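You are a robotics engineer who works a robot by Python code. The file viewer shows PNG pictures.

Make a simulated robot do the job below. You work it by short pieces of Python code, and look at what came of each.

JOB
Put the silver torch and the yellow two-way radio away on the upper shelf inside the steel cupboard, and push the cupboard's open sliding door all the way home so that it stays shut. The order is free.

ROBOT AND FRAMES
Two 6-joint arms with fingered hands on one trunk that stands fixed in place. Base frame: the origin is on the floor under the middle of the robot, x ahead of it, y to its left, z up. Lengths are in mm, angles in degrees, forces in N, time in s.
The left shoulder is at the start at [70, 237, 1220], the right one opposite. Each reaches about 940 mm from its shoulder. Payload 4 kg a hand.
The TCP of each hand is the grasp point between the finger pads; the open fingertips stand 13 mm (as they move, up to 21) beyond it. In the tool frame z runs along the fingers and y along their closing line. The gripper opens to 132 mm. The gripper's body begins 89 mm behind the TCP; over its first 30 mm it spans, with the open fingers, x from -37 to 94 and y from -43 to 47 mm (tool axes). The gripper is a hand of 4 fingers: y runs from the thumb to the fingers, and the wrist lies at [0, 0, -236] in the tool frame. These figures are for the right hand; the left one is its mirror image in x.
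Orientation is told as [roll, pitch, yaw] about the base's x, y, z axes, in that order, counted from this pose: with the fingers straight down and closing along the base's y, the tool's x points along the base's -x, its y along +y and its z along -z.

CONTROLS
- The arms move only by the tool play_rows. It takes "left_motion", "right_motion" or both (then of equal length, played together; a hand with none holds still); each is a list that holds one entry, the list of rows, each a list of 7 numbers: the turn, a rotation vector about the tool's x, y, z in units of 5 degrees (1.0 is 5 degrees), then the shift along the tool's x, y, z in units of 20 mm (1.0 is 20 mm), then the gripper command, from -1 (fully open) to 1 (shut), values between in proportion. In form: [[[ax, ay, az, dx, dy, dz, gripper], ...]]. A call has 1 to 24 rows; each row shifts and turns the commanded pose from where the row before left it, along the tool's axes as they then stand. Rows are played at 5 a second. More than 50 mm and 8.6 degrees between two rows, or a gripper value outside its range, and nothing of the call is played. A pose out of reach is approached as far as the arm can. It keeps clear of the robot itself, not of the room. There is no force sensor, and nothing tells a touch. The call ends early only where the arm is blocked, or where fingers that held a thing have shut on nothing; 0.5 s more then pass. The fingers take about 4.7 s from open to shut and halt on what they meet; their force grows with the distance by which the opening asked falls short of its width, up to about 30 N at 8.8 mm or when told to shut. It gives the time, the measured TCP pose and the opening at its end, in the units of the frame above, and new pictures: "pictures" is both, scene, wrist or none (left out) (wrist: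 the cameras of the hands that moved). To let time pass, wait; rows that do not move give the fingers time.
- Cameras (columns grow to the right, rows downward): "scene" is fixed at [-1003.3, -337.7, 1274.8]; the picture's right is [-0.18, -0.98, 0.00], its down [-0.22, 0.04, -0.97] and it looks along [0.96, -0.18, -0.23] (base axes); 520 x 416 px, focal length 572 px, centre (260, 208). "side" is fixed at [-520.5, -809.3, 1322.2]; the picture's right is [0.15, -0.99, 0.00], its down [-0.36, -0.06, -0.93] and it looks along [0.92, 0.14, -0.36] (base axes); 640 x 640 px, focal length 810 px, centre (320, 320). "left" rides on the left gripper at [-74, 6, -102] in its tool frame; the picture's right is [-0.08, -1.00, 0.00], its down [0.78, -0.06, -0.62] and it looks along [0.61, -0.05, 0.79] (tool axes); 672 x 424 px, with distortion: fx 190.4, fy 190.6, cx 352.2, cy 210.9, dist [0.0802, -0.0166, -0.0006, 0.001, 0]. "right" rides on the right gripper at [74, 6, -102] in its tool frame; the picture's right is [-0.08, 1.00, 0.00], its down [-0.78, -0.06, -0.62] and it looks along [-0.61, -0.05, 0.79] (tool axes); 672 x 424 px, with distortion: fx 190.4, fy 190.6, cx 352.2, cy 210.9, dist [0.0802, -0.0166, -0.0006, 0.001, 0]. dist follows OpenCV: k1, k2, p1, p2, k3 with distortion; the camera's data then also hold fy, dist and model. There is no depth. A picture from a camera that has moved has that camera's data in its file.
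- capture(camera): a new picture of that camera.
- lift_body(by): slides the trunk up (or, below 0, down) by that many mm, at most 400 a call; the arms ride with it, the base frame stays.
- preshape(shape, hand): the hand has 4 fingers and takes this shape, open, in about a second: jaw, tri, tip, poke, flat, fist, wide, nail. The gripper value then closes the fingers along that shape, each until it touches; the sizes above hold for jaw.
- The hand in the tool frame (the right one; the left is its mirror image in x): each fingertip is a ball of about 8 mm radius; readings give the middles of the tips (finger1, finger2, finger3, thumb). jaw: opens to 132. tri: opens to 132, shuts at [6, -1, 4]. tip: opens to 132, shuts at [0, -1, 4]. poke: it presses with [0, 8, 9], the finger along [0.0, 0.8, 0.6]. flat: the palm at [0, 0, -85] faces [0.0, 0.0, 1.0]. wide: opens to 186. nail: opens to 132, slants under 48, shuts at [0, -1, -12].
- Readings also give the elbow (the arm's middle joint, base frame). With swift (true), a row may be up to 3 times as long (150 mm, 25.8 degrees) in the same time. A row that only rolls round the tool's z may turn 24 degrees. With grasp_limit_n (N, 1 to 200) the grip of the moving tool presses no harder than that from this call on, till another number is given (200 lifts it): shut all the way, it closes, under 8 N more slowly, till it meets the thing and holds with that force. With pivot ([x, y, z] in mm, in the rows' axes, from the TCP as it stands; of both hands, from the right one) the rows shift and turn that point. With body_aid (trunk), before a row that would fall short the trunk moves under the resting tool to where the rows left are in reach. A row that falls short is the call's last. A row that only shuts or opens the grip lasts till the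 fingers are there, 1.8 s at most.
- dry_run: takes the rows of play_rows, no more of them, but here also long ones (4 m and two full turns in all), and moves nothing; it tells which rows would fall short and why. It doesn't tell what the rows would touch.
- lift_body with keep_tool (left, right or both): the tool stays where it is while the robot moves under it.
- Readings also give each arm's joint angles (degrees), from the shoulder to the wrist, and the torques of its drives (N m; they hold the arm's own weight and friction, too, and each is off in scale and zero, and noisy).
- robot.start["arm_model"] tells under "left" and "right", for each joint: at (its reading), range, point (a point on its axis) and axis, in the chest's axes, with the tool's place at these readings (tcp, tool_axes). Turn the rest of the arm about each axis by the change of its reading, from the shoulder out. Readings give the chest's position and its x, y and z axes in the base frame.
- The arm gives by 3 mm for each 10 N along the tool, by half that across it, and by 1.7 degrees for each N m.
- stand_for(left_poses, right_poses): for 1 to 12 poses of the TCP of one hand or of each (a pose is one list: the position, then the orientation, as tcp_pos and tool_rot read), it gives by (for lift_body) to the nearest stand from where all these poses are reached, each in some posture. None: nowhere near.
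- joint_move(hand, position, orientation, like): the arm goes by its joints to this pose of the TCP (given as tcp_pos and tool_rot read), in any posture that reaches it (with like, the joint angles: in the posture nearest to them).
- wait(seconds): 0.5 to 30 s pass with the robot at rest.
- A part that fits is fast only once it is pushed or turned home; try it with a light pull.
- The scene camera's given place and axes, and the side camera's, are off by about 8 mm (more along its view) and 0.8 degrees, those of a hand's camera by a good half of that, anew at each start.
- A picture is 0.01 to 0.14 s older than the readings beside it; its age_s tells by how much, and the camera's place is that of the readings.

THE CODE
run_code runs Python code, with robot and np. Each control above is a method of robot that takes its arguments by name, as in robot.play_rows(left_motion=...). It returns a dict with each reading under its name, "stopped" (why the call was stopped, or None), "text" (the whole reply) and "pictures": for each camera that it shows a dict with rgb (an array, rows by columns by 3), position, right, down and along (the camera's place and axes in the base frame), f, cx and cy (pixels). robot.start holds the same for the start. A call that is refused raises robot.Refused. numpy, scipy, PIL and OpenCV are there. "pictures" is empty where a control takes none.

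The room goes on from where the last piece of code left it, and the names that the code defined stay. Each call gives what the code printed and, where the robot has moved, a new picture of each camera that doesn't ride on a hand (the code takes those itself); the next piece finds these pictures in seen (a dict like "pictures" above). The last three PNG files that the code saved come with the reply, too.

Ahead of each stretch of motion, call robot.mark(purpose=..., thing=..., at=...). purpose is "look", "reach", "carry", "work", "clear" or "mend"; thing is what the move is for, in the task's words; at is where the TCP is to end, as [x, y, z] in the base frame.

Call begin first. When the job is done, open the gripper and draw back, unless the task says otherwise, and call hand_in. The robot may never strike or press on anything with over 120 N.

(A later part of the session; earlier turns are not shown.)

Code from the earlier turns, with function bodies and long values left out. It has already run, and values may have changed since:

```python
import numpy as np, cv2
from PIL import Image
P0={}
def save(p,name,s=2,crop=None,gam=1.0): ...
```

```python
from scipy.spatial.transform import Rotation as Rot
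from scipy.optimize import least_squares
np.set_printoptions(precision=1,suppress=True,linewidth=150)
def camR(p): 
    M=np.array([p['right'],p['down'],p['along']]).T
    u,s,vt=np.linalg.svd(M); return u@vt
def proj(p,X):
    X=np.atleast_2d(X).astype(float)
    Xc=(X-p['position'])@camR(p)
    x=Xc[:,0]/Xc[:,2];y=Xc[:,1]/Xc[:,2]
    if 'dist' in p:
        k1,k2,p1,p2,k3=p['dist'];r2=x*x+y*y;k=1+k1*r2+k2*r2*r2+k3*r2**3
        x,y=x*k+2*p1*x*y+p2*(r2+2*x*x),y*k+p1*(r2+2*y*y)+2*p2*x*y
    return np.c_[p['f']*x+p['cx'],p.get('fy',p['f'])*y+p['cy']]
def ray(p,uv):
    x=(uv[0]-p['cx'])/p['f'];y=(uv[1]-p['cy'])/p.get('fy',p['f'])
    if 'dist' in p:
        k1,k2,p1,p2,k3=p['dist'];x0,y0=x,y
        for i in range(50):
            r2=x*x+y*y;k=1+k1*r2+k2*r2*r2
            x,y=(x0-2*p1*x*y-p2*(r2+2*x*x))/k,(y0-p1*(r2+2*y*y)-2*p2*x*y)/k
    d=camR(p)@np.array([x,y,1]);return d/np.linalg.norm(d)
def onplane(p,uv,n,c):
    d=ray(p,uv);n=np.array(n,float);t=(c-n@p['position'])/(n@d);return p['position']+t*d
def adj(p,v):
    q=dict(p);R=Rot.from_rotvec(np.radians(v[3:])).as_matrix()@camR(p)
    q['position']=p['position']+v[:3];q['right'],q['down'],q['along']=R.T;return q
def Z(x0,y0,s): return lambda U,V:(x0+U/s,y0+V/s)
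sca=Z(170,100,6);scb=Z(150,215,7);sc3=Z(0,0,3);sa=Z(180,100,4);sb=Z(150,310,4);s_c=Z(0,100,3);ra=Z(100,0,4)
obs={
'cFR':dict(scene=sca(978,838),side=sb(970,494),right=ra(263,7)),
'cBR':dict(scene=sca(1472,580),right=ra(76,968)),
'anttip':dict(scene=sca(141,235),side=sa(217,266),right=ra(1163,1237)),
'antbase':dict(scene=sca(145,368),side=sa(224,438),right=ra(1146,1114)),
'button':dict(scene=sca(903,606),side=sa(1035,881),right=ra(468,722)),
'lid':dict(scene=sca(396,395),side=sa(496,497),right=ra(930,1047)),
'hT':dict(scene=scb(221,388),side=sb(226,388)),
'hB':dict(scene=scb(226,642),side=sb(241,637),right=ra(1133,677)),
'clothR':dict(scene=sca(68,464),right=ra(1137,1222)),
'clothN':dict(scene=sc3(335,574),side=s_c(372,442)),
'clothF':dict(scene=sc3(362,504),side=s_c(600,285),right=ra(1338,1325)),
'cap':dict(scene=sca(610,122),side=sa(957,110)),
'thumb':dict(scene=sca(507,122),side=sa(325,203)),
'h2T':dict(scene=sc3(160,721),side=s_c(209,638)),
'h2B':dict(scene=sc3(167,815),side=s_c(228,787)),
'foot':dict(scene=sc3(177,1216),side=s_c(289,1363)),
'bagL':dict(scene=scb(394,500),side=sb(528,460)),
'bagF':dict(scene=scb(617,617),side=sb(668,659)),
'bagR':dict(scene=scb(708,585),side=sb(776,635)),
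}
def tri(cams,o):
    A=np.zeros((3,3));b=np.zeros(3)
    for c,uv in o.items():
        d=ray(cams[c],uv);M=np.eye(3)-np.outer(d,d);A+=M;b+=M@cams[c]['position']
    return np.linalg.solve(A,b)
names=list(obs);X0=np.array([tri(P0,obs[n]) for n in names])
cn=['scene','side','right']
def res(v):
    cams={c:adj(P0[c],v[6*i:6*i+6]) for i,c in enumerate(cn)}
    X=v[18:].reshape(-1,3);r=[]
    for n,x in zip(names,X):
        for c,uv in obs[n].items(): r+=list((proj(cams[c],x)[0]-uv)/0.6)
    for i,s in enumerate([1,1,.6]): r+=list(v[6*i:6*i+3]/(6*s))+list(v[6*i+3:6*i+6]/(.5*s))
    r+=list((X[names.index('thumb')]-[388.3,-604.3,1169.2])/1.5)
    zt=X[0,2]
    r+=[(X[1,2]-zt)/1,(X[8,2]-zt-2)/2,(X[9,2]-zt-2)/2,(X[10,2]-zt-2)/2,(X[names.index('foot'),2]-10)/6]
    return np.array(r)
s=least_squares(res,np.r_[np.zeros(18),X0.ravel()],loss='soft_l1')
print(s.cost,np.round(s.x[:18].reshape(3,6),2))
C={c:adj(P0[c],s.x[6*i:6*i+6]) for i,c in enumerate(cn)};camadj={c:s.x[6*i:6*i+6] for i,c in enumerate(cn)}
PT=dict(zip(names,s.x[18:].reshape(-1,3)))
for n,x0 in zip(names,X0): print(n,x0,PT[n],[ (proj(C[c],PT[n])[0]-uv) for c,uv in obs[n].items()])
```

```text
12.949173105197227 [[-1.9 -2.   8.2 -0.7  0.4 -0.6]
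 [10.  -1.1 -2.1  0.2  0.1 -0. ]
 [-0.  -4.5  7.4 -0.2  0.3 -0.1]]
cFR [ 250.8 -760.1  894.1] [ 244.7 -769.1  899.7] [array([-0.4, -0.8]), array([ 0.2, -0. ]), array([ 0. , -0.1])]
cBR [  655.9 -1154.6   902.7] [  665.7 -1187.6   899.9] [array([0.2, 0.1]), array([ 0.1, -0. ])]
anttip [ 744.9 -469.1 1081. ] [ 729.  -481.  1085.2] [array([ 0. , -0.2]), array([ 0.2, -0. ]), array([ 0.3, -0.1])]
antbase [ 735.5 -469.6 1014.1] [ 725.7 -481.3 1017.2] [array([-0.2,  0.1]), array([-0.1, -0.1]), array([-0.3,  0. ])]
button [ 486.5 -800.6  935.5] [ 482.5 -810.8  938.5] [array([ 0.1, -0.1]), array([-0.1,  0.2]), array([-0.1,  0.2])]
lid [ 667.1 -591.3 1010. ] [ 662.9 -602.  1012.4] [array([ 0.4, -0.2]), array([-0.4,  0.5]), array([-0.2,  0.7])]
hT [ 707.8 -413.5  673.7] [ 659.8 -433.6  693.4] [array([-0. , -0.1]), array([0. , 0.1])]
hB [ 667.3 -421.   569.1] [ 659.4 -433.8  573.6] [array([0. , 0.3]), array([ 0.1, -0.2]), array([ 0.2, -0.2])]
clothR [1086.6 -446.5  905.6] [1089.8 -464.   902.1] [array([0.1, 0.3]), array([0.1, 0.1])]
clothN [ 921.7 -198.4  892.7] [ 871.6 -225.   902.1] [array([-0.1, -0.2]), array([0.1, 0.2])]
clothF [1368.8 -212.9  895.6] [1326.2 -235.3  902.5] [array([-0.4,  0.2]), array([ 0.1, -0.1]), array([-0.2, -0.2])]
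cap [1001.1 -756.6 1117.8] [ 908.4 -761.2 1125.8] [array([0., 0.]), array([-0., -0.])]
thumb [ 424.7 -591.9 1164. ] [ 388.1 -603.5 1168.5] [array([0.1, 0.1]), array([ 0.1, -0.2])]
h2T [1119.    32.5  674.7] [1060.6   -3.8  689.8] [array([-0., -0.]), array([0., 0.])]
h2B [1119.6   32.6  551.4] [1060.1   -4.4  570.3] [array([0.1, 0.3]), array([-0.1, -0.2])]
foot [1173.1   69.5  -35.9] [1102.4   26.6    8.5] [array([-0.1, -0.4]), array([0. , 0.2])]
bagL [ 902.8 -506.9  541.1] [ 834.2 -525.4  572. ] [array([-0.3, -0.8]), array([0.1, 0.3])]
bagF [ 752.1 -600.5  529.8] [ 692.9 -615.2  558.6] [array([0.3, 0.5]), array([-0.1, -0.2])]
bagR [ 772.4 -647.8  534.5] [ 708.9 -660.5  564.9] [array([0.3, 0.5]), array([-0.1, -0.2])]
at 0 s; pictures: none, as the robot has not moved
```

```python
ez=np.array([0,0,1.])
FL=onplane(C['side'],s_c(88,345),ez,900);BL=onplane(C['side'],s_c(780,243),ez,900)
print(FL,BL,np.degrees(np.arctan2(*(FL-PT['cFR'])[[1,0]])),np.linalg.norm(FL-PT['cFR']))
e=onplane(C['right'],ra(1420,968),ez,900);print(e,np.degrees(np.arctan2(*(e-PT['cFR'])[[1,0]])))
th=np.arctan2(*(FL-PT['cFR'])[[1,0]])
eb=np.array([np.cos(th),np.sin(th),0]);ea=np.array([np.sin(th),-np.cos(th),0]);O=np.r_[PT['cFR'][:2],0]
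def toC(X): X=np.array(X)-O;return np.array([X@ea,X@eb,X@ez]).T
def toB(a,b,z): return O+a*ea+b*eb+z*ez
for n in names: print(n,toC(PT[n]))
print('FL',toC(FL),toC(BL))
def onA(c,uv,a): return toC(onplane(c,uv,ea,ea@O+a))
def onZ(c,uv,z): return toC(onplane(c,uv,ez,z))
print('top lower edge',onA(C['side'],sb(968,618),0),onA(C['scene'],scb(1272,278),0))
for a in (20,30,40,50,60,70,80,90):
  print(a,'shelf edge',onA(C['side'],sb(922,1188),a),onA(C['side'],sb(420,765),a),onA(C['scene'],scb(1166,952),a),onA(C['scene'],scb(420,720),a))
for a in (10,20,30,40,50):
  print(a,'post',onA(C['side'],sb(930,900),a),onA(C['scene'],scb(1178,700),a),'outer',onA(C['side'],sb(1013,900),a),onA(C['scene'],scb(1262,700),a))
  print('   door edge',onA(C['side'],sb(292,680),a),onA(C['scene'],scb(298,700),a),'front door',onA(C['side'],sb(150,680),a),onA(C['scene'],scb(110,700),a))
print('shoulders',toC([70,-237,1220]),toC([70,237,1220]),toC([0,0,0]))
for n,o in dict(head=dict(scene=sca(738,624),side=sa(826,876),right=ra(648,742)),tail=dict(scene=sca(1094,655),side=sa(1297,980),right=ra(274,660)),knob=dict(scene=sca(156,340),side=sa(260,394),right=ra(1132,1158))).items():
    X=tri(C,o);PT[n]=X;print(n,X,toC(X),[proj(C[c],X)[0]-uv for c,uv in o.items()])
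for uv in [sa(190,706),sa(258,717),sa(313,692)]: print(onplane(C['side'],uv,ez,900))
for uv in [sca(112,592),sca(175,595),sca(191,580)]: print(onplane(C['scene'],uv,ez,900))
for uv in [sa(181,446),sa(254,455),sa(305,425)]: print(onplane(C['side'],uv,ez,1016))
for uv in [ra(1174,1098),ra(1122,1100),ra(1105,1148)]: print(onplane(C['right'],uv,ez,1016))
```

```text
[1092.2   77.8  900. ] [1517.5 -337.6  900. ] 44.978140784313446 1198.092500322
[ 740.2 -273.9  900. ] 44.978449902367146
cFR [  0.    0.  899.7]
cBR [593.7   2.  899.9]
anttip [ 138.6  546.2 1085.2]
antbase [ 136.4  543.7 1017.2]
button [197.6 138.7 938.5]
lid [ 177.4  413.9 1012.4]
hT [ 56.2 530.7 693.4]
hB [ 56.  530.3 573.6]
clothR [381.6 813.5 902.1]
clothN [ 58.3 828.1 902.1]
clothF [ 386.9 1142.3  902.5]
cap [ 463.6  475.1 1125.8]
thumb [ -15.7  218.4 1168.5]
h2T [  35.4 1118.1  689.8]
h2B [  35.5 1117.3  570.3]
foot [  43.5 1169.1    8.5]
bagL [244.4 589.2 572. ]
bagF [207.9 425.8 558.6]
bagR [251.4 405.1 564.9]
FL [  -0.  1198.1  900. ] [ 594.4 1205.3  900. ]
top lower edge [  0.   -0.5 862.3] [ -0.    0.5 860. ]
20 shelf edge [ 20.   34.2 638.4] [ 20.  322.7 634.2] [ 20.   41.1 586.7] [ 20.  391.9 587. ]
30 shelf edge [ 30.   45.6 625.4] [ 30.  339.6 621.1] [ 30.   46.3 580.9] [ 30.  399.9 581.2]
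40 shelf edge [ 40.   57.  612.4] [ 40.  356.5 608. ] [ 40.   51.4 575.2] [ 40.  408.  575.4]
50 shelf edge [ 50.   68.4 599.5] [ 50.  373.4 595. ] [ 50.   56.6 569.4] [ 50.  416.  569.7]
60 shelf edge [ 60.   79.8 586.5] [ 60.  390.2 581.9] [ 60.   61.7 563.6] [ 60.  424.1 563.9]
70 shelf edge [ 70.   91.2 573.5] [ 70.  407.1 568.8] [ 70.   66.9 557.9] [ 70.  432.1 558.1]
80 shelf edge [ 80.  102.6 560.5] [ 80.  424.  555.7] [ 80.   72.  552.1] [ 80.  440.2 552.4]
90 shelf edge [ 90.  114.  547.5] [ 90.  440.9 542.7] [ 90.   77.2 546.3] [ 90.  448.2 546.6]
10 post [ 10.  23. 754.] [ 10.   35.2 691.7] outer [ 10.  -11.7 774.3] [ 10.    1.9 700.3]
   door edge [ 10.  400.3 635.1] [ 10.  449.5 584.6] front door [ 10.  527.  570.6] [ 10.  557.2 556.8]
20 post [ 20.   34.3 743. ] [ 20.   40.3 686.7] outer [ 20.   -1.  763.7] [ 20.    6.8 695.4]
   door edge [ 20.  419.  621.8] [ 20.  458.1 578.8] front door [ 20.  548.2 556. ] [ 20.  566.7 550.7]
30 post [ 30.   45.7 732. ] [ 30.   45.5 681.8] outer [ 30.    9.7 753.1] [ 30.   11.7 690.5]
   door edge [ 30.  437.7 608.5] [ 30.  466.7 573. ] front door [ 30.  569.4 541.4] [ 30.  576.2 544.7]
40 post [ 40.   57.1 721. ] [ 40.   50.6 676.9] outer [ 40.   20.5 742.5] [ 40.   16.5 685.7]
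   door edge [ 40.  456.5 595.2] [ 40.  475.3 567.1] front door [ 40.  590.6 526.9] [ 40.  585.7 538.6]
50 post [ 50.   68.5 710. ] [ 50.   55.8 671.9] outer [ 50.   31.2 731.9] [ 50.   21.4 680.8]
   door edge [ 50.  475.2 581.9] [ 50.  483.9 561.3] front door [ 50.  611.8 512.3] [ 50.  595.2 532.5]
shoulders [-499.8  252.5 1220. ] [-835.1  587.6 1220. ] [-717.   370.5    0. ]
head [ 507.5 -739.   925.6] [164.5 207.2 925.6] [array([0.2, 0.2]), array([-1.9,  0.9]), array([-1.1,  0.8])]
tail [ 452.4 -894.5  920.9] [235.6  58.3 920.9] [array([ 0.3, -0.6]), array([0.3, 0.4]), array([ 1.2, -0.3])]
knob [ 753.5 -489.8 1028.3] [ 162.1  557.3 1028.3] [array([-0. , -0.2]), array([0. , 0.4]), array([-0.,  0.])]
[ 736.2 -459.2  900. ]
[ 726.  -490.8  900. ]
[ 762.  -505.8  900. ]
[ 734. -464.  900.]
[ 722.6 -495.4  900. ]
[ 757.9 -507.1  900. ]
[ 714.4 -466.7 1016. ]
[ 703.8 -499.1 1016. ]
[ 756.6 -507.4 1016. ]
[ 712.4 -464.5 1016. ]
[ 712.7 -494.6 1016. ]
[ 762.5 -504.8 1016. ]
at 0 s; pictures: none, as the robot has not moved
```

```python
AM=robot.start['arm_model']['right']
q_at=np.array(AM['at']);JP=np.array(AM['point']);JA=np.array(AM['axis']);RNG=np.array(AM['range'])
IDX=[0,1,3,4,5,6]
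def fk(q,zc=1220.):
    R=np.eye(3);t=np.zeros(3);pts={}
    for i in IDX:
        pts[i]=R@JP[i]+t+[0,0,zc]
        Ri=Rot.from_rotvec(JA[i]/np.linalg.norm(JA[i])*np.radians(q[i]-q_at[i])).as_matrix()
        t=R@(JP[i]-Ri@JP[i])+t;R=R@Ri
    return R@np.array(AM['tcp'])+t+[0,0,zc],R@np.array(AM['tool_axes']).T,pts
def ik(p,R,q0,zc):
    def f(x):
        q=np.zeros(7);q[IDX]=x;pp,RR,_=fk(q,zc)
        return np.r_[pp-p,300*Rot.from_matrix(RR@R.T).as_rotvec()]
    s=least_squares(f,np.array(q0)[IDX],method='lm');q=np.zeros(7);q[IDX]=s.x
    return q,np.linalg.norm(s.fun)
R0=np.diag([-1.,1,-1])
def rpy2R(r): return Rot.from_euler('xyz',r,degrees=True).as_matrix()@R0
def R2rpy(R): return Rot.from_matrix(R@R0.T).as_euler('xyz',degrees=True)
def HP(h,p,roll=0):
    h,p=np.radians([h,p]);z=np.array([np.cos(h)*np.cos(p),np.sin(h)*np.cos(p),-np.sin(p)]);y=np.array([np.sin(h),-np.cos(h),0])
    return np.array([np.cross(y,z),y,z]).T@Rot.from_euler('z',roll,degrees=True).as_matrix()
def overlay(p,cam,name,s,crop,pts=(),circ=(),lines=(),gam=.7):
    im=np.asarray(p['rgb'])[crop[1]:crop[3],crop[0]:crop[2]];im=(255*(im/255.)**gam).astype(np.uint8)
    im=cv2.resize(im,None,fx=s,fy=s,interpolation=cv2.INTER_CUBIC)
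    T=lambda X:tuple(int(v) for v in np.round((proj(cam,X)[0]-crop[:2])*s))
    for X in pts: cv2.circle(im,T(X),3,(255,0,0),-1)
    for X,r in circ: cv2.circle(im,T(X),int(r*cam['f']*s/((X-cam['position'])@cam['along'])),(0,255,0),1)
    for A,B in lines:
        L=[T(A+(B-A)*t) for t in np.linspace(0,1,20)]
        for u,v in zip(L,L[1:]): cv2.line(im,u,v,(0,255,255),1)
    Image.fromarray(im).save(name)
p,R,pts=fk(q_at)
print(pts)
E,W=pts[3],pts[5]
overlay(P0['scene'],C['scene'],'arm.png',6,(90,0,320,140),pts=list(pts.values()),circ=[(W,40),(E,55),(W-100*JA[4],55),(W-150*JA[4],55),(W-[0,0,130],50)])
print('drill',onZ(C['scene'],scb(945,748),548),onZ(C['scene'],scb(1172,762),548),onZ(C['side'],sb(922,888),548))
print('gap',onA(C['side'],sb(145,100),55))
print('back of shelf',onZ(C['scene'],scb(700,360),548))
print('handle bar',toC(tri(C,dict(scene=scb(160,530),side=sb(155,530)))),toC(onplane(C['side'],sb(155,530),eb,eb@O+530.5)),toC(onplane(C['side'],sb(143,530),eb,eb@O+530.5)))
save(P0['left'],'left_a.png',6,crop=(540,0,672,180),gam=.6)
```

```text
{0: array([  69.7, -163.7, 1220.3]), 1: array([  69.7, -236.7, 1220.3]), 3: array([  80.9, -592.9, 1269.2]), 4: array([ 183.3, -592.7, 1318.5]), 5: array([ 387.5, -528.7, 1408.9]), 6: array([ 387.5, -528.7, 1353.9])}
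drill [197.  243.3 548. ] [241.8 156.1 548. ] [199.8 244.2 548. ]
gap [ 55.  586.1 806.1]
back of shelf [552.9 620.1 548. ]
handle bar [ 20.7 534.9 636.8] [ 18.9 530.5 638.5] [ 13.5 530.5 640.3]
at 0 s; pictures: arm.png, left_a.png
```

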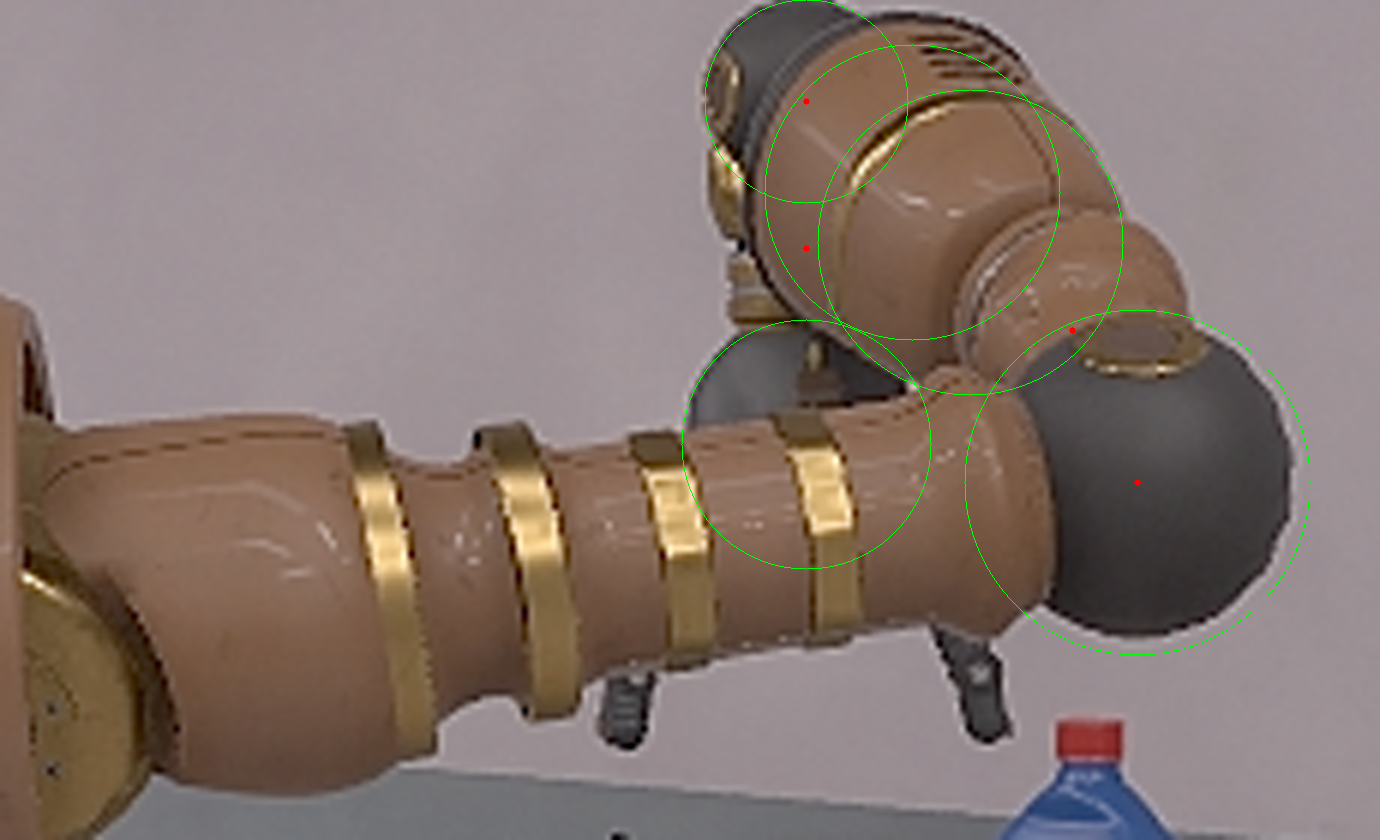

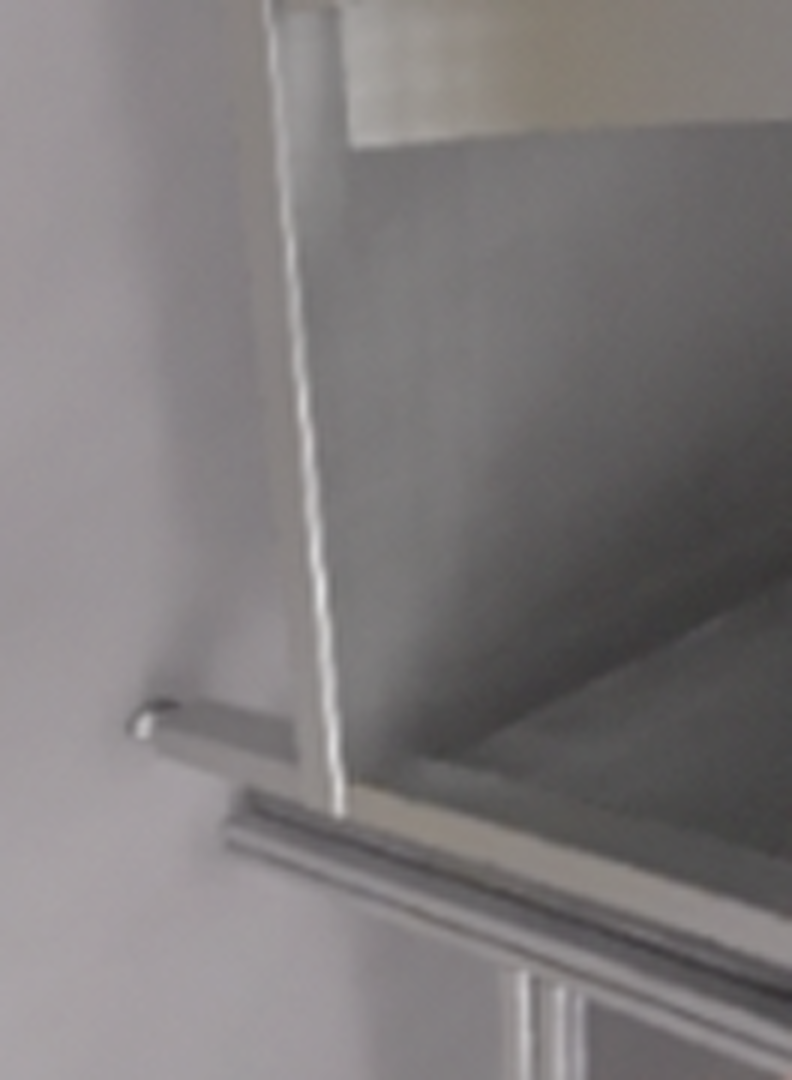

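```python
def boxd(Pc,lo,hi):
    lo=np.array(lo);hi=np.array(hi);d=np.maximum(lo-Pc,Pc-hi)
    return np.linalg.norm(np.maximum(d,0),axis=1)+np.minimum(d.max(1),0)
BOX={'top':((0,0,860),(600,1200,900)),'rail':((30,0,845),(85,1200,860)),'shelf':((88,20,523),(580,1180,548)),'post':((30,10,0),(70,46,860)),'wall':((30,10,0),(600,25,860)),
 'door':((56,488,150),(76,1080,860)),'door2':((34,578,150),(54,1180,860)),'handle':((13,524,565),(56,537,700)),'drill':((198,110,548),(320,278,790)),'bag':((205,405,548),(295,600,595)),
 'tub':((122,358,900),(233,470,1014)),'bottle':((420,410,900),(510,540,1128))}
def spheres(q,zc):
    p,R,pts=fk(q,zc);S,E,W=pts[1],pts[3],pts[5];f=(W-pts[4]);f/=np.linalg.norm(f)
    L=[('up',S+(E-S)*t,55) for t in np.linspace(.2,1,6)]+[('fore',W-f*d,r) for d,r in [(0,42),(50,55),(80,66),(120,66),(160,60),(200,52),(250,45)]]
    L+=[('hand',p+R@np.array(v),r) for v,r in [((0,0,-185),42),((0,0,-135),52),((0,0,-115),50)]]+[('cam',p+R@np.array([74,6,-108]),28)]
    return L
def clear(q,zc,skip=()):
    L=spheres(q,zc);Pc=toC(np.array([l[1] for l in L]));r=np.array([l[2] for l in L]);out=[]
    for n,(lo,hi) in BOX.items():
        if n in skip: continue
        d=boxd(Pc,lo,hi)-r;i=d.argmin();out.append((round(d[i]),n,L[i][0]))
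    return sorted(out)[:2]
def wrap(q): return (q+180)%360-180
def sols(p,R,zc):
    out=[]
    for j1,j2 in [(10,45),(-40,135),(60,50),(-20,70)]:
        for j5,j6,j7 in [(-76,60,0),(100,-60,170),(-150,60,0),(0,60,0)]:
            q,e=ik(p,R,[j1,j2,0,80,j5,j6,j7],zc);q=wrap(q)
            if e<1 and q[3]>0 and not any(np.abs(q-o).max()<2 for o in out): out.append(q)
    return [q for q in out if (q>=RNG[:,0]-.01).all() and (q<=RNG[:,1]+.01).all()]
K={'tpick':(np.array([481,-814,922.]),HP(-109.5,57)),'tplace':(toB(210,335,570),HP(-50,57)),'rpick':(np.array([739,-485,975.]),HP(-17,20)),'rplace':(toB(150,420,623),HP(-40,20))}
for zc in (1220,1120,1020,920):
    for n,(p,R) in K.items():
        for q in sols(p,R,zc): print(zc,n,q,clear(q,zc))
```

```text
1220 tpick [ 38.9  51.4   0.   54.3   5.8 -96.5 165.8] [(68, 'top', 'hand'), (99, 'tub', 'fore')]
1220 tpick [-63.8 128.5   0.   54.3 -65.5  54.1  10. ] [(68, 'top', 'hand'), (104, 'tub', 'hand')]
1220 tpick [ -63.8  128.5    0.    54.3  114.5  -54.1 -170. ] [(68, 'top', 'hand'), (104, 'tub', 'hand')]
1220 rpick [ 19.8  30.6   0.   95.    6.4 -48.1 114.5] [(25, 'tub', 'hand'), (64, 'top', 'hand')]
1220 rplace [20.9 17.6  0.  34.1 83.6 23.9 36.2] [(29, 'door', 'hand'), (63, 'handle', 'hand')]
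1220 rplace [  20.9   17.6    0.    34.2  -96.4  -23.9 -143.8] [(29, 'door', 'hand'), (63, 'handle', 'hand')]
1120 tpick [-48.2 126.6   0.   57.5 -72.5  64.9   7. ] [(68, 'top', 'hand'), (104, 'tub', 'hand')]
1120 tpick [  48.2   53.4    0.    57.6    2.  -105.9  159.1] [(68, 'top', 'hand'), (89, 'tub', 'fore')]
1120 tplace [ 33.8  31.7   0.   34.8   9.2 -45.4 122.6] [(-6, 'rail', 'fore'), (1, 'top', 'fore')]
1120 rpick [ 28.   34.    0.  100.4  11.7 -60.9 112.2] [(25, 'tub', 'hand'), (64, 'top', 'hand')]
1120 rpick [ -44.1  146.     0.   100.3    1.4  -38.3 -116.1] [(25, 'tub', 'hand'), (64, 'top', 'hand')]
1120 rplace [  9.2  22.6   0.   67.8 132.8  31.5 -11.3] [(29, 'door', 'hand'), (63, 'handle', 'hand')]
1120 rplace [  9.2  22.6   0.   67.8 -47.2 -31.5 168.7] [(29, 'door', 'hand'), (63, 'handle', 'hand')]
1020 tpick [-39.  128.5   0.   54.3 -72.6  74.4   0.2] [(68, 'top', 'hand'), (104, 'tub', 'hand')]
1020 tpick [  63.7   51.4    0.    54.3   -9.7 -111.5  149.1] [(53, 'top', 'fore'), (75, 'tub', 'fore')]
1020 tplace [ 27.6  37.8   0.   58.6  14.6 -63.9 125.4] [(16, 'rail', 'fore'), (23, 'drill', 'cam')]
1020 rpick [ -31.2  145.5    0.   101.    15.3  -29.3 -131.6] [(25, 'tub', 'hand'), (64, 'top', 'hand')]
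1020 rpick [ 40.1  34.5   0.  101.   15.1 -72.7 107.9] [(25, 'tub', 'hand'), (48, 'top', 'fore')]
1020 rplace [  6.4  28.9   0.   86.4 152.1  44.2 -27.5] [(29, 'door', 'hand'), (63, 'handle', 'hand')]
1020 rplace [  6.4  28.9   0.   86.4 -27.9 -44.1 152.6] [(29, 'door', 'hand'), (63, 'handle', 'hand')]
920 tpick [-37.1 133.5   0.   43.1 -67.7  82.7 -10.2] [(68, 'top', 'hand'), (104, 'tub', 'hand')]
920 tpick [-37.1 133.5   0.   43.1 112.2 -82.7 169.9] [(68, 'top', 'hand'), (104, 'tub', 'hand')]
920 tpick [ 84.6  46.4   0.   43.1 152.7 111.2 -40.5] [(35, 'top', 'fore'), (63, 'tub', 'fore')]
920 tpick [  84.6   46.4    0.    43.1  -27.3 -111.2  139.5] [(35, 'top', 'fore'), (62, 'tub', 'fore')]
920 tplace [  29.3   43.3    0.    70.2 -161.1   77.3  -54.1] [(23, 'drill', 'cam'), (31, 'rail', 'fore')]
920 tplace [ 29.3  43.3   0.   70.2  18.9 -77.3 125.9] [(23, 'drill', 'cam'), (31, 'rail', 'fore')]
920 tplace [-64.7 136.7   0.   70.2 -78.4  19.9 -13.9] [(-64, 'top', 'fore'), (-49, 'rail', 'fore')]
920 tplace [-64.6 136.7   0.   70.2 101.6 -19.9 166.1] [(-64, 'top', 'fore'), (-49, 'rail', 'fore')]
920 rpick [ 54.8  31.8   0.   97.   15.1 -83.  101.9] [(25, 'tub', 'hand'), (32, 'top', 'fore')]
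920 rplace [  8.   36.2   0.   98.9 -15.8 -56.8 145.2] [(29, 'door', 'hand'), (63, 'handle', 'hand')]
920 rplace [ -64.   143.8    0.    98.9   12.9  -60.1 -108.6] [(29, 'door', 'hand'), (34, 'top', 'fore')]
at 0 s; pictures: none, as the robot has not moved
```

```python
from scipy.interpolate import PchipInterpolator
def path(keys,step=28.,astep=5.):
    # keys: (a,b,z,heading,pitch[,roll]); smooth curve, eased ends
    Kk=np.array([list(k)+[0]*(6-len(k)) for k in keys],float)
    w=np.array([1,1,1]+[step/astep]*3);d=np.r_[0,np.cumsum(np.linalg.norm(np.diff(Kk*w,axis=0),axis=1))]
    f=PchipInterpolator(d,Kk);u=np.linspace(0,d[-1],400);V=f(u)
    Rs=Rot.from_matrix([HP(*v[3:]) for v in V])
    ds=np.maximum(np.linalg.norm(np.diff(V[:,:3],axis=0),axis=1)/step,np.degrees((Rs[1:]*Rs[:-1].inv()).magnitude())/astep)
    s=np.r_[0,np.cumsum(ds)];m=(s[1:]+s[:-1])/2
    sp=np.clip(np.sqrt(np.minimum(m,s[-1]-m)/1.6+.04),0,1);t=np.r_[0,np.cumsum(ds/sp)]
    n=max(1,int(np.ceil(t[-1])));V=f(np.interp(np.linspace(0,t[-1],n+1),t,u))
    return [(toB(*v[:3]),HP(*v[3:])) for v in V]
def check(pl,q,zc,load=(),every=2,skip=()):
    for i,(p,R) in enumerate(pl):
        q,e=ik(p,R,q,zc);s=''
        if len(load):
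            Pc=toC(np.array([p+R@np.array(l[:3]) for l in load]));r=np.array([l[3] for l in load])
            s=sorted((round((boxd(Pc,*BOX[n])-r).min()),n) for n in BOX if n not in skip)[:2]
        if i%every==0 or i==len(pl)-1: print(i,toC(p).round(),q[IDX].round(),round(e),clear(q,zc,skip),s)
    return q
TP=62
tl=[tuple(HP(0,TP).T@np.array([d,0,-4]))+(r,) for d,r in [(-60,25),(0,15),(45,15),(80,16)]]
q=np.array([38.9,51.4,0,54.3,5.8,-96.5,165.8])
q=check(path([(197,138,924,-109.5,TP),(190,143,965,-107,TP-2),(50,290,975,-80,50),(-130,360,920,-55,42)]),q,1220,tl)
for zc in (1000,950):
  q1=check(path([(-130,360,920-1220+zc,-55,42),(30,345,615,-50,50),(190,336,600,-48,TP-1),(205,335,572,-48,TP)]),q,zc,tl)
# joint interpolation from the start
pg=toB(197,138,924)+[0,0,70]-20*HP(-109.5,TP)[:,2]
qg,e=ik(pg,HP(-109.5,TP),[38.9,51.4,0,54.3,5.8,-96.5,165.8],1220);print(qg,e)
p0=fk(q_at)[0];u=(pg-p0)/np.linalg.norm(pg-p0)
for t in np.linspace(0,1,11):
    qq=q_at+(qg-q_at)*t;p=fk(qq)[0];print(p,round(np.linalg.norm(np.cross(p-p0,u))),clear(qq,1220))
```

```text
0 [197. 138. 924.] [ 41.  53.  52.  11. -97. 164.] 0 [(76, 'top', 'hand'), (113, 'tub', 'fore')] [(-5, 'top'), (57, 'wall')]
2 [194. 140. 951.] [  40.   54.   57.   11. -101.  164.] 0 [(101, 'top', 'hand'), (117, 'tub', 'hand')] [(21, 'top'), (82, 'wall')]
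4 [168. 167. 970.] [  31.   57.   73.   16. -105.  166.] 0 [(95, 'tub', 'hand'), (117, 'top', 'hand')] [(36, 'top'), (88, 'rail')]
6 [134. 209. 973.] [  24.   57.   87.   19. -109.  168.] 0 [(66, 'tub', 'hand'), (117, 'top', 'hand')] [(37, 'top'), (77, 'rail')]
8 [ 98. 249. 974.] [  19.   56.   98.   18. -112.  169.] 0 [(60, 'tub', 'hand'), (116, 'top', 'hand')] [(36, 'top'), (71, 'tub')]
10 [ 58. 285. 975.] [  15.   54.  109.   16. -115.  169.] 0 [(86, 'tub', 'hand'), (114, 'top', 'hand')] [(34, 'top'), (76, 'rail')]
12 [ 12. 311. 971.] [  10.   52.  120.   13. -116.  168.] 0 [(116, 'top', 'hand'), (133, 'tub', 'hand')] [(40, 'top'), (78, 'tub')]
14 [-35. 333. 958.] [   4.   47.  129.    6. -116.  164.] 0 [(128, 'top', 'hand'), (168, 'tub', 'cam')] [(49, 'top'), (85, 'tub')]
16 [-83. 349. 940.] [  -3.   37.  137.   -6. -114.  156.] 0 [(152, 'top', 'hand'), (200, 'rail', 'hand')] [(46, 'top'), (92, 'rail')]
18 [-121.  358.  924.] [ -10.   27.  142.  -17. -109.  147.] 0 [(178, 'top', 'hand'), (224, 'rail', 'hand')] [(50, 'top'), (100, 'rail')]
19 [-130.  360.  920.] [ -11.   24.  143.  -20. -107.  145.] 0 [(185, 'top', 'hand'), (230, 'rail', 'hand')] [(54, 'top'), (103, 'rail')]
0 [-130.  360.  700.] [ -11.   24.  143.  -20. -107.  145.] 0 [(137, 'top', 'cam'), (164, 'rail', 'cam')] [(131, 'top'), (132, 'rail')]
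2 [-108.  358.  683.] [ -12.   32.  140.  -12. -104.  152.] 0 [(118, 'top', 'cam'), (143, 'rail', 'cam')] [(137, 'rail'), (142, 'top')]
4 [-65. 353. 654.] [-12.  42. 131.  -1. -96. 160.] 0 [(91, 'top', 'cam'), (108, 'rail', 'cam')] [(131, 'shelf'), (136, 'door')]
6 [-17. 349. 629.] [-10.  47. 122.   6. -88. 160.] 0 [(80, 'top', 'cam'), (81, 'rail', 'cam')] [(85, 'shelf'), (132, 'door')]
8 [ 35. 345. 614.] [ -5.  48. 111.  13. -82. 155.] 0 [(73, 'rail', 'cam'), (87, 'top', 'cam')] [(57, 'shelf'), (87, 'drill')]
10 [ 89. 341. 610.] [  4.  48.  99.  19. -79. 146.] 0 [(36, 'top', 'fore'), (50, 'rail', 'fore')] [(43, 'shelf'), (49, 'drill')]
12 [143. 339. 607.] [ 15.  45.  85.  22. -78. 135.] 0 [(-2, 'rail', 'fore'), (11, 'top', 'fore')] [(26, 'shelf'), (40, 'drill')]
14 [194. 336. 597.] [ 27.  42.  67.  21. -75. 123.] 0 [(-10, 'rail', 'fore'), (2, 'top', 'fore')] [(19, 'shelf'), (38, 'drill')]
16 [205. 335. 572.] [ 30.  40.  59.  20. -71. 121.] 0 [(6, 'rail', 'fore'), (20, 'top', 'fore')] [(-5, 'shelf'), (37, 'drill')]
0 [-130.  360.  650.] [ -11.   24.  143.  -20. -107.  145.] 0 [(153, 'top', 'cam'), (175, 'rail', 'cam')] [(163, 'door'), (174, 'handle')]
2 [-103.  357.  643.] [ -11.   35.  140.   -8. -106.  154.] 0 [(131, 'top', 'cam'), (150, 'rail', 'cam')] [(148, 'shelf'), (149, 'door')]
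4 [-51. 352. 630.] [-10.  49. 132.   7. -98. 163.] 0 [(98, 'top', 'cam'), (107, 'rail', 'cam')] [(102, 'shelf'), (133, 'door')]
6 [  3. 347. 619.] [ -6.  55. 122.  16. -90. 162.] 0 [(77, 'rail', 'cam'), (84, 'top', 'cam')] [(70, 'shelf'), (116, 'drill')]
8 [ 58. 343. 612.] [  0.  55. 110.  22. -85. 154.] 0 [(66, 'top', 'fore'), (74, 'rail', 'cam')] [(52, 'shelf'), (69, 'drill')]
10 [113. 340. 609.] [ 10.  51.  97.  25. -84. 142.] 0 [(17, 'top', 'fore'), (23, 'rail', 'fore')] [(36, 'shelf'), (41, 'drill')]
12 [169. 337. 605.] [ 23.  47.  81.  25. -83. 129.] 0 [(-5, 'rail', 'fore'), (9, 'top', 'fore')] [(25, 'shelf'), (39, 'drill')]
14 [202. 335. 581.] [ 30.  43.  67.  22. -79. 122.] 0 [(7, 'rail', 'fore'), (22, 'top', 'fore')] [(4, 'shelf'), (37, 'drill')]
15 [205. 335. 572.] [ 31.  42.  65.  22. -77. 121.] 0 [(14, 'rail', 'fore'), (22, 'drill', 'cam')] [(-5, 'shelf'), (37, 'drill')]
[  48.4   53.7    0.    56.8    7.  -107.   160.1] 1.9468233498762147e-13
[ 387.7 -528.7 1172.5] 0 [(295, 'tub', 'hand'), (344, 'top', 'hand')]
[ 479.4 -481.7 1199.1] 103 [(281, 'tub', 'hand'), (351, 'top', 'hand')]
[ 556.2 -462.  1273. ] 200 [(295, 'tub', 'hand'), (338, 'top', 'up')]
[ 607.3 -490.4 1367.6] 290 [(316, 'top', 'up'), (323, 'tub', 'hand')]
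[ 628.8 -570.  1447.4] 367 [(295, 'top', 'up'), (323, 'tub', 'fore')]
[ 624.5 -684.4 1480.1] 416 [(276, 'top', 'up'), (301, 'tub', 'fore')]
[ 603.  -802.9 1448.8] 417 [(259, 'top', 'up'), (277, 'tub', 'fore')]
[ 573.6 -890.7 1357.7] 362 [(239, 'top', 'fore'), (250, 'tub', 'fore')]
[ 543.1 -921.8 1231. ] 257 [(219, 'top', 'fore'), (221, 'tub', 'fore')]
[ 513.7 -888.  1104.2] 125 [(190, 'tub', 'fore'), (201, 'top', 'fore')]
[ 484.7 -802.  1011.7] 0 [(141, 'tub', 'hand'), (163, 'top', 'hand')]
at 0 s; pictures: none, as the robot has not moved
```

```python
TP=60
Rg=HP(-109.5,TP);pT=np.array([481,-815,926.])
pg=pT-100*Rg[:,2];Rp=HP(-109.5,55)
qg,e=ik(pg,Rp,[38.9,51.4,0,54.3,5.8,-96.5,165.8],1220);print(qg,e,clear(qg,1220))
def show(r):
    global S
    S=r
    print('t',r['time_s'],'stop',r['stopped'],'tcp',np.array(r['right_tcp_pos']),'C',toC(r['right_tcp_pos']),'rot',r['right_tool_rot'],'w',r['right_grip_width'],'q',r['right_joint angles'],'chest',r['chest position'],'tq',r['right_joint torques'])
robot.mark(purpose='reach',thing='silver torch',at=pT.tolist())
try:
    r=robot.joint_move(hand='right',position=pg.tolist(),orientation=R2rpy(Rp).tolist(),like=qg.tolist());show(r);print(r['text'])
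    P1=robot.capture(camera='right')['pictures']['right'];save(P1,'r1.png',2,gam=.8)
except robot.Refused as ex: print('refused',ex)
```

```text
[  44.1   49.9    0.    65.7   -0.  -110.8  163.3] 3.7891952187025784e-13 [(101, 'tub', 'hand'), (157, 'top', 'hand')]
t 9.4 stop None tcp [ 497.6 -767.4 1010.8] C [ 177.6  180.1 1010.8] rot [0.3, 34.9, 70.9] w 132.1 q [44.1, 50.0, 0.0, 65.7, 0.1, -110.9, 163.0] chest [-1.1, -0.3, 1219.2] tq [17.35, 14.88, -0.04, 7.48, -0.45, 0.07, 0.01]
time_s: 9.4
left_tcp_pos: [434.8, 370.2, 1074.7]
left_tool_rot: [0.0, 0.0, 0.1]
left_grip_width: 131.8
left_shape: jaw
left_fingertips: [[-23.6, 74.3, 5.3], [0.6, 73.6, 4.3], [23.1, 74.1, 5.0], [0.3, -75.6, 3.6]]
left_joint angles: [-11.2, 140.3, 0.0, 121.1, 131.1, -56.2, 113.3]
left_joint torques: [10.25, 10.33, 0.35, -5.21, -0.18, 0.02, -0.05]
left_elbow: [154.2, 467.5, 1486.3]
right_tcp_pos: [497.6, -767.4, 1010.8]
right_tool_rot: [0.3, 34.9, 70.9]
right_grip_width: 132.1
right_shape: jaw
right_fingertips: [[22.7, 73.6, 4.7], [-0.1, 74.3, 5.2], [-23.6, 73.8, 5.1], [-0.6, -76.3, 4.2]]
right_joint angles: [44.1, 50.0, 0.0, 65.7, 0.1, -110.9, 163.0]
right_joint torques: [17.35, 14.88, -0.04, 7.48, -0.45, 0.07, 0.01]
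right_elbow: [253.8, -513.1, 1076.6]
trunk travel left (down, up): [-703.0, 237.0]
chest position: [-1.1, -0.3, 1219.2]
chest axes: [[1.0, 0.0005, 0.0], [-0.0005, 1.0, 0.0003], [0.0, -0.0003, 1.0]]
at 9 s; pictures: scene, side, r1.png
```

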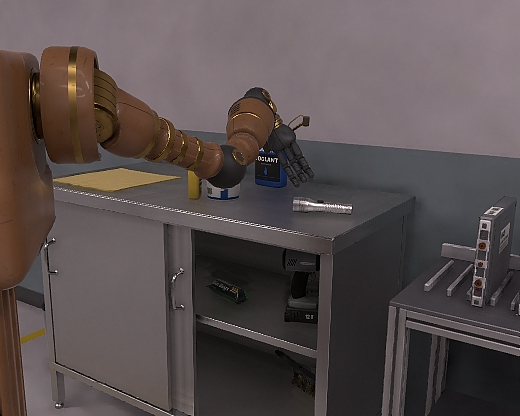

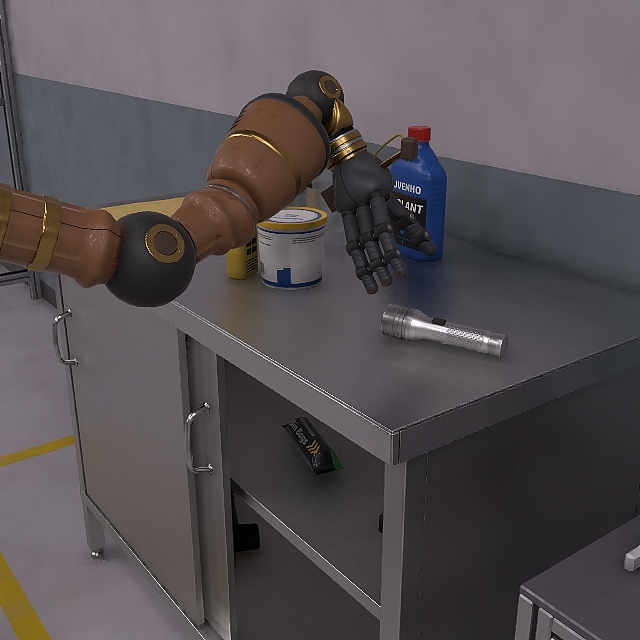

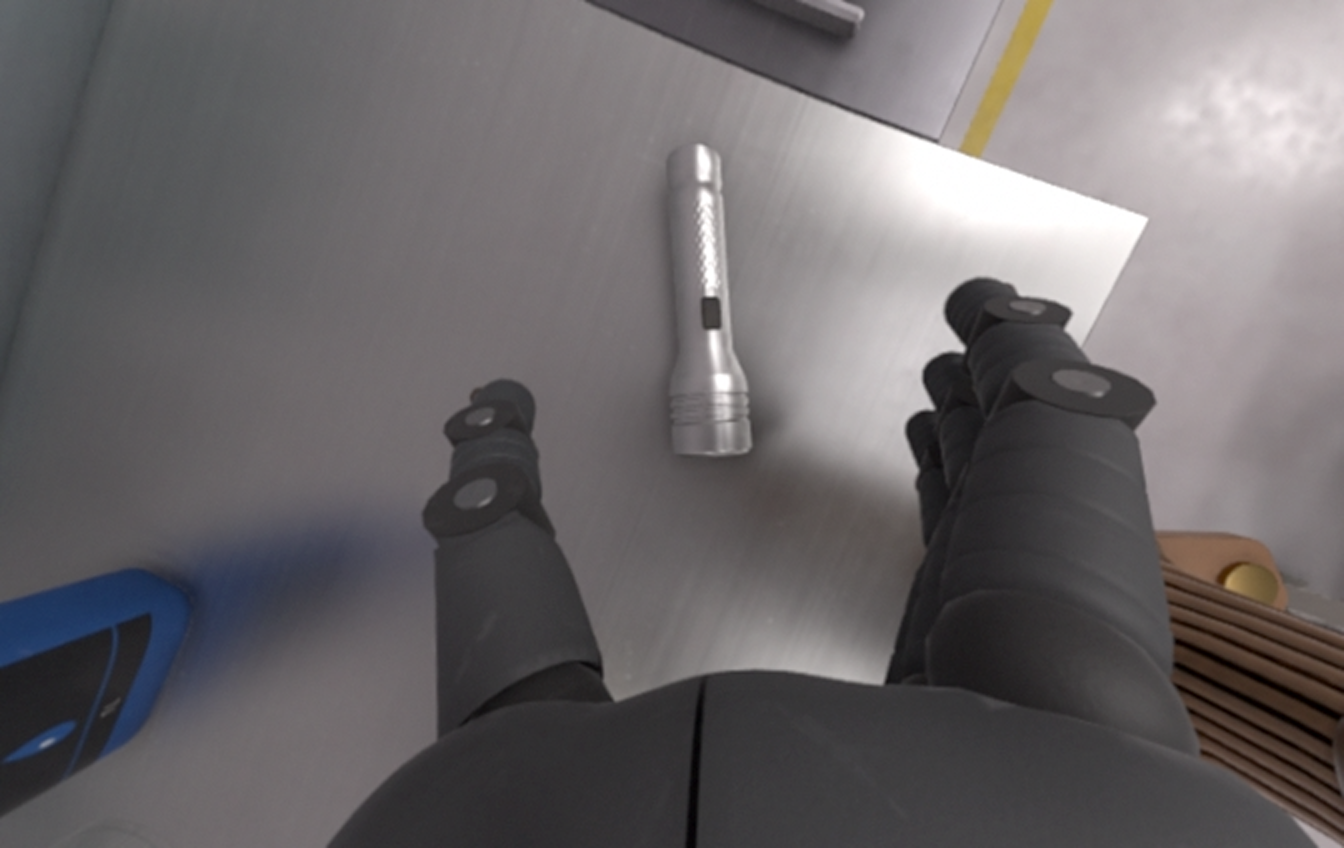

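```python
S1=dict(seen)
a=np.hstack([P0['side']['rgb'][110:330,200:460],S1['side']['rgb'][110:330,200:460]]);save(a,'cmp.png',3,gam=.8)
save(S1['side'],'side_a.png',4,crop=(180,100,540,400),gam=.8)
save(S1['scene'],'sc_a.png',6,crop=(170,100,425,270),gam=.8)
```

```text
at 9 s; pictures: cmp.png, side_a.png, sc_a.png
```

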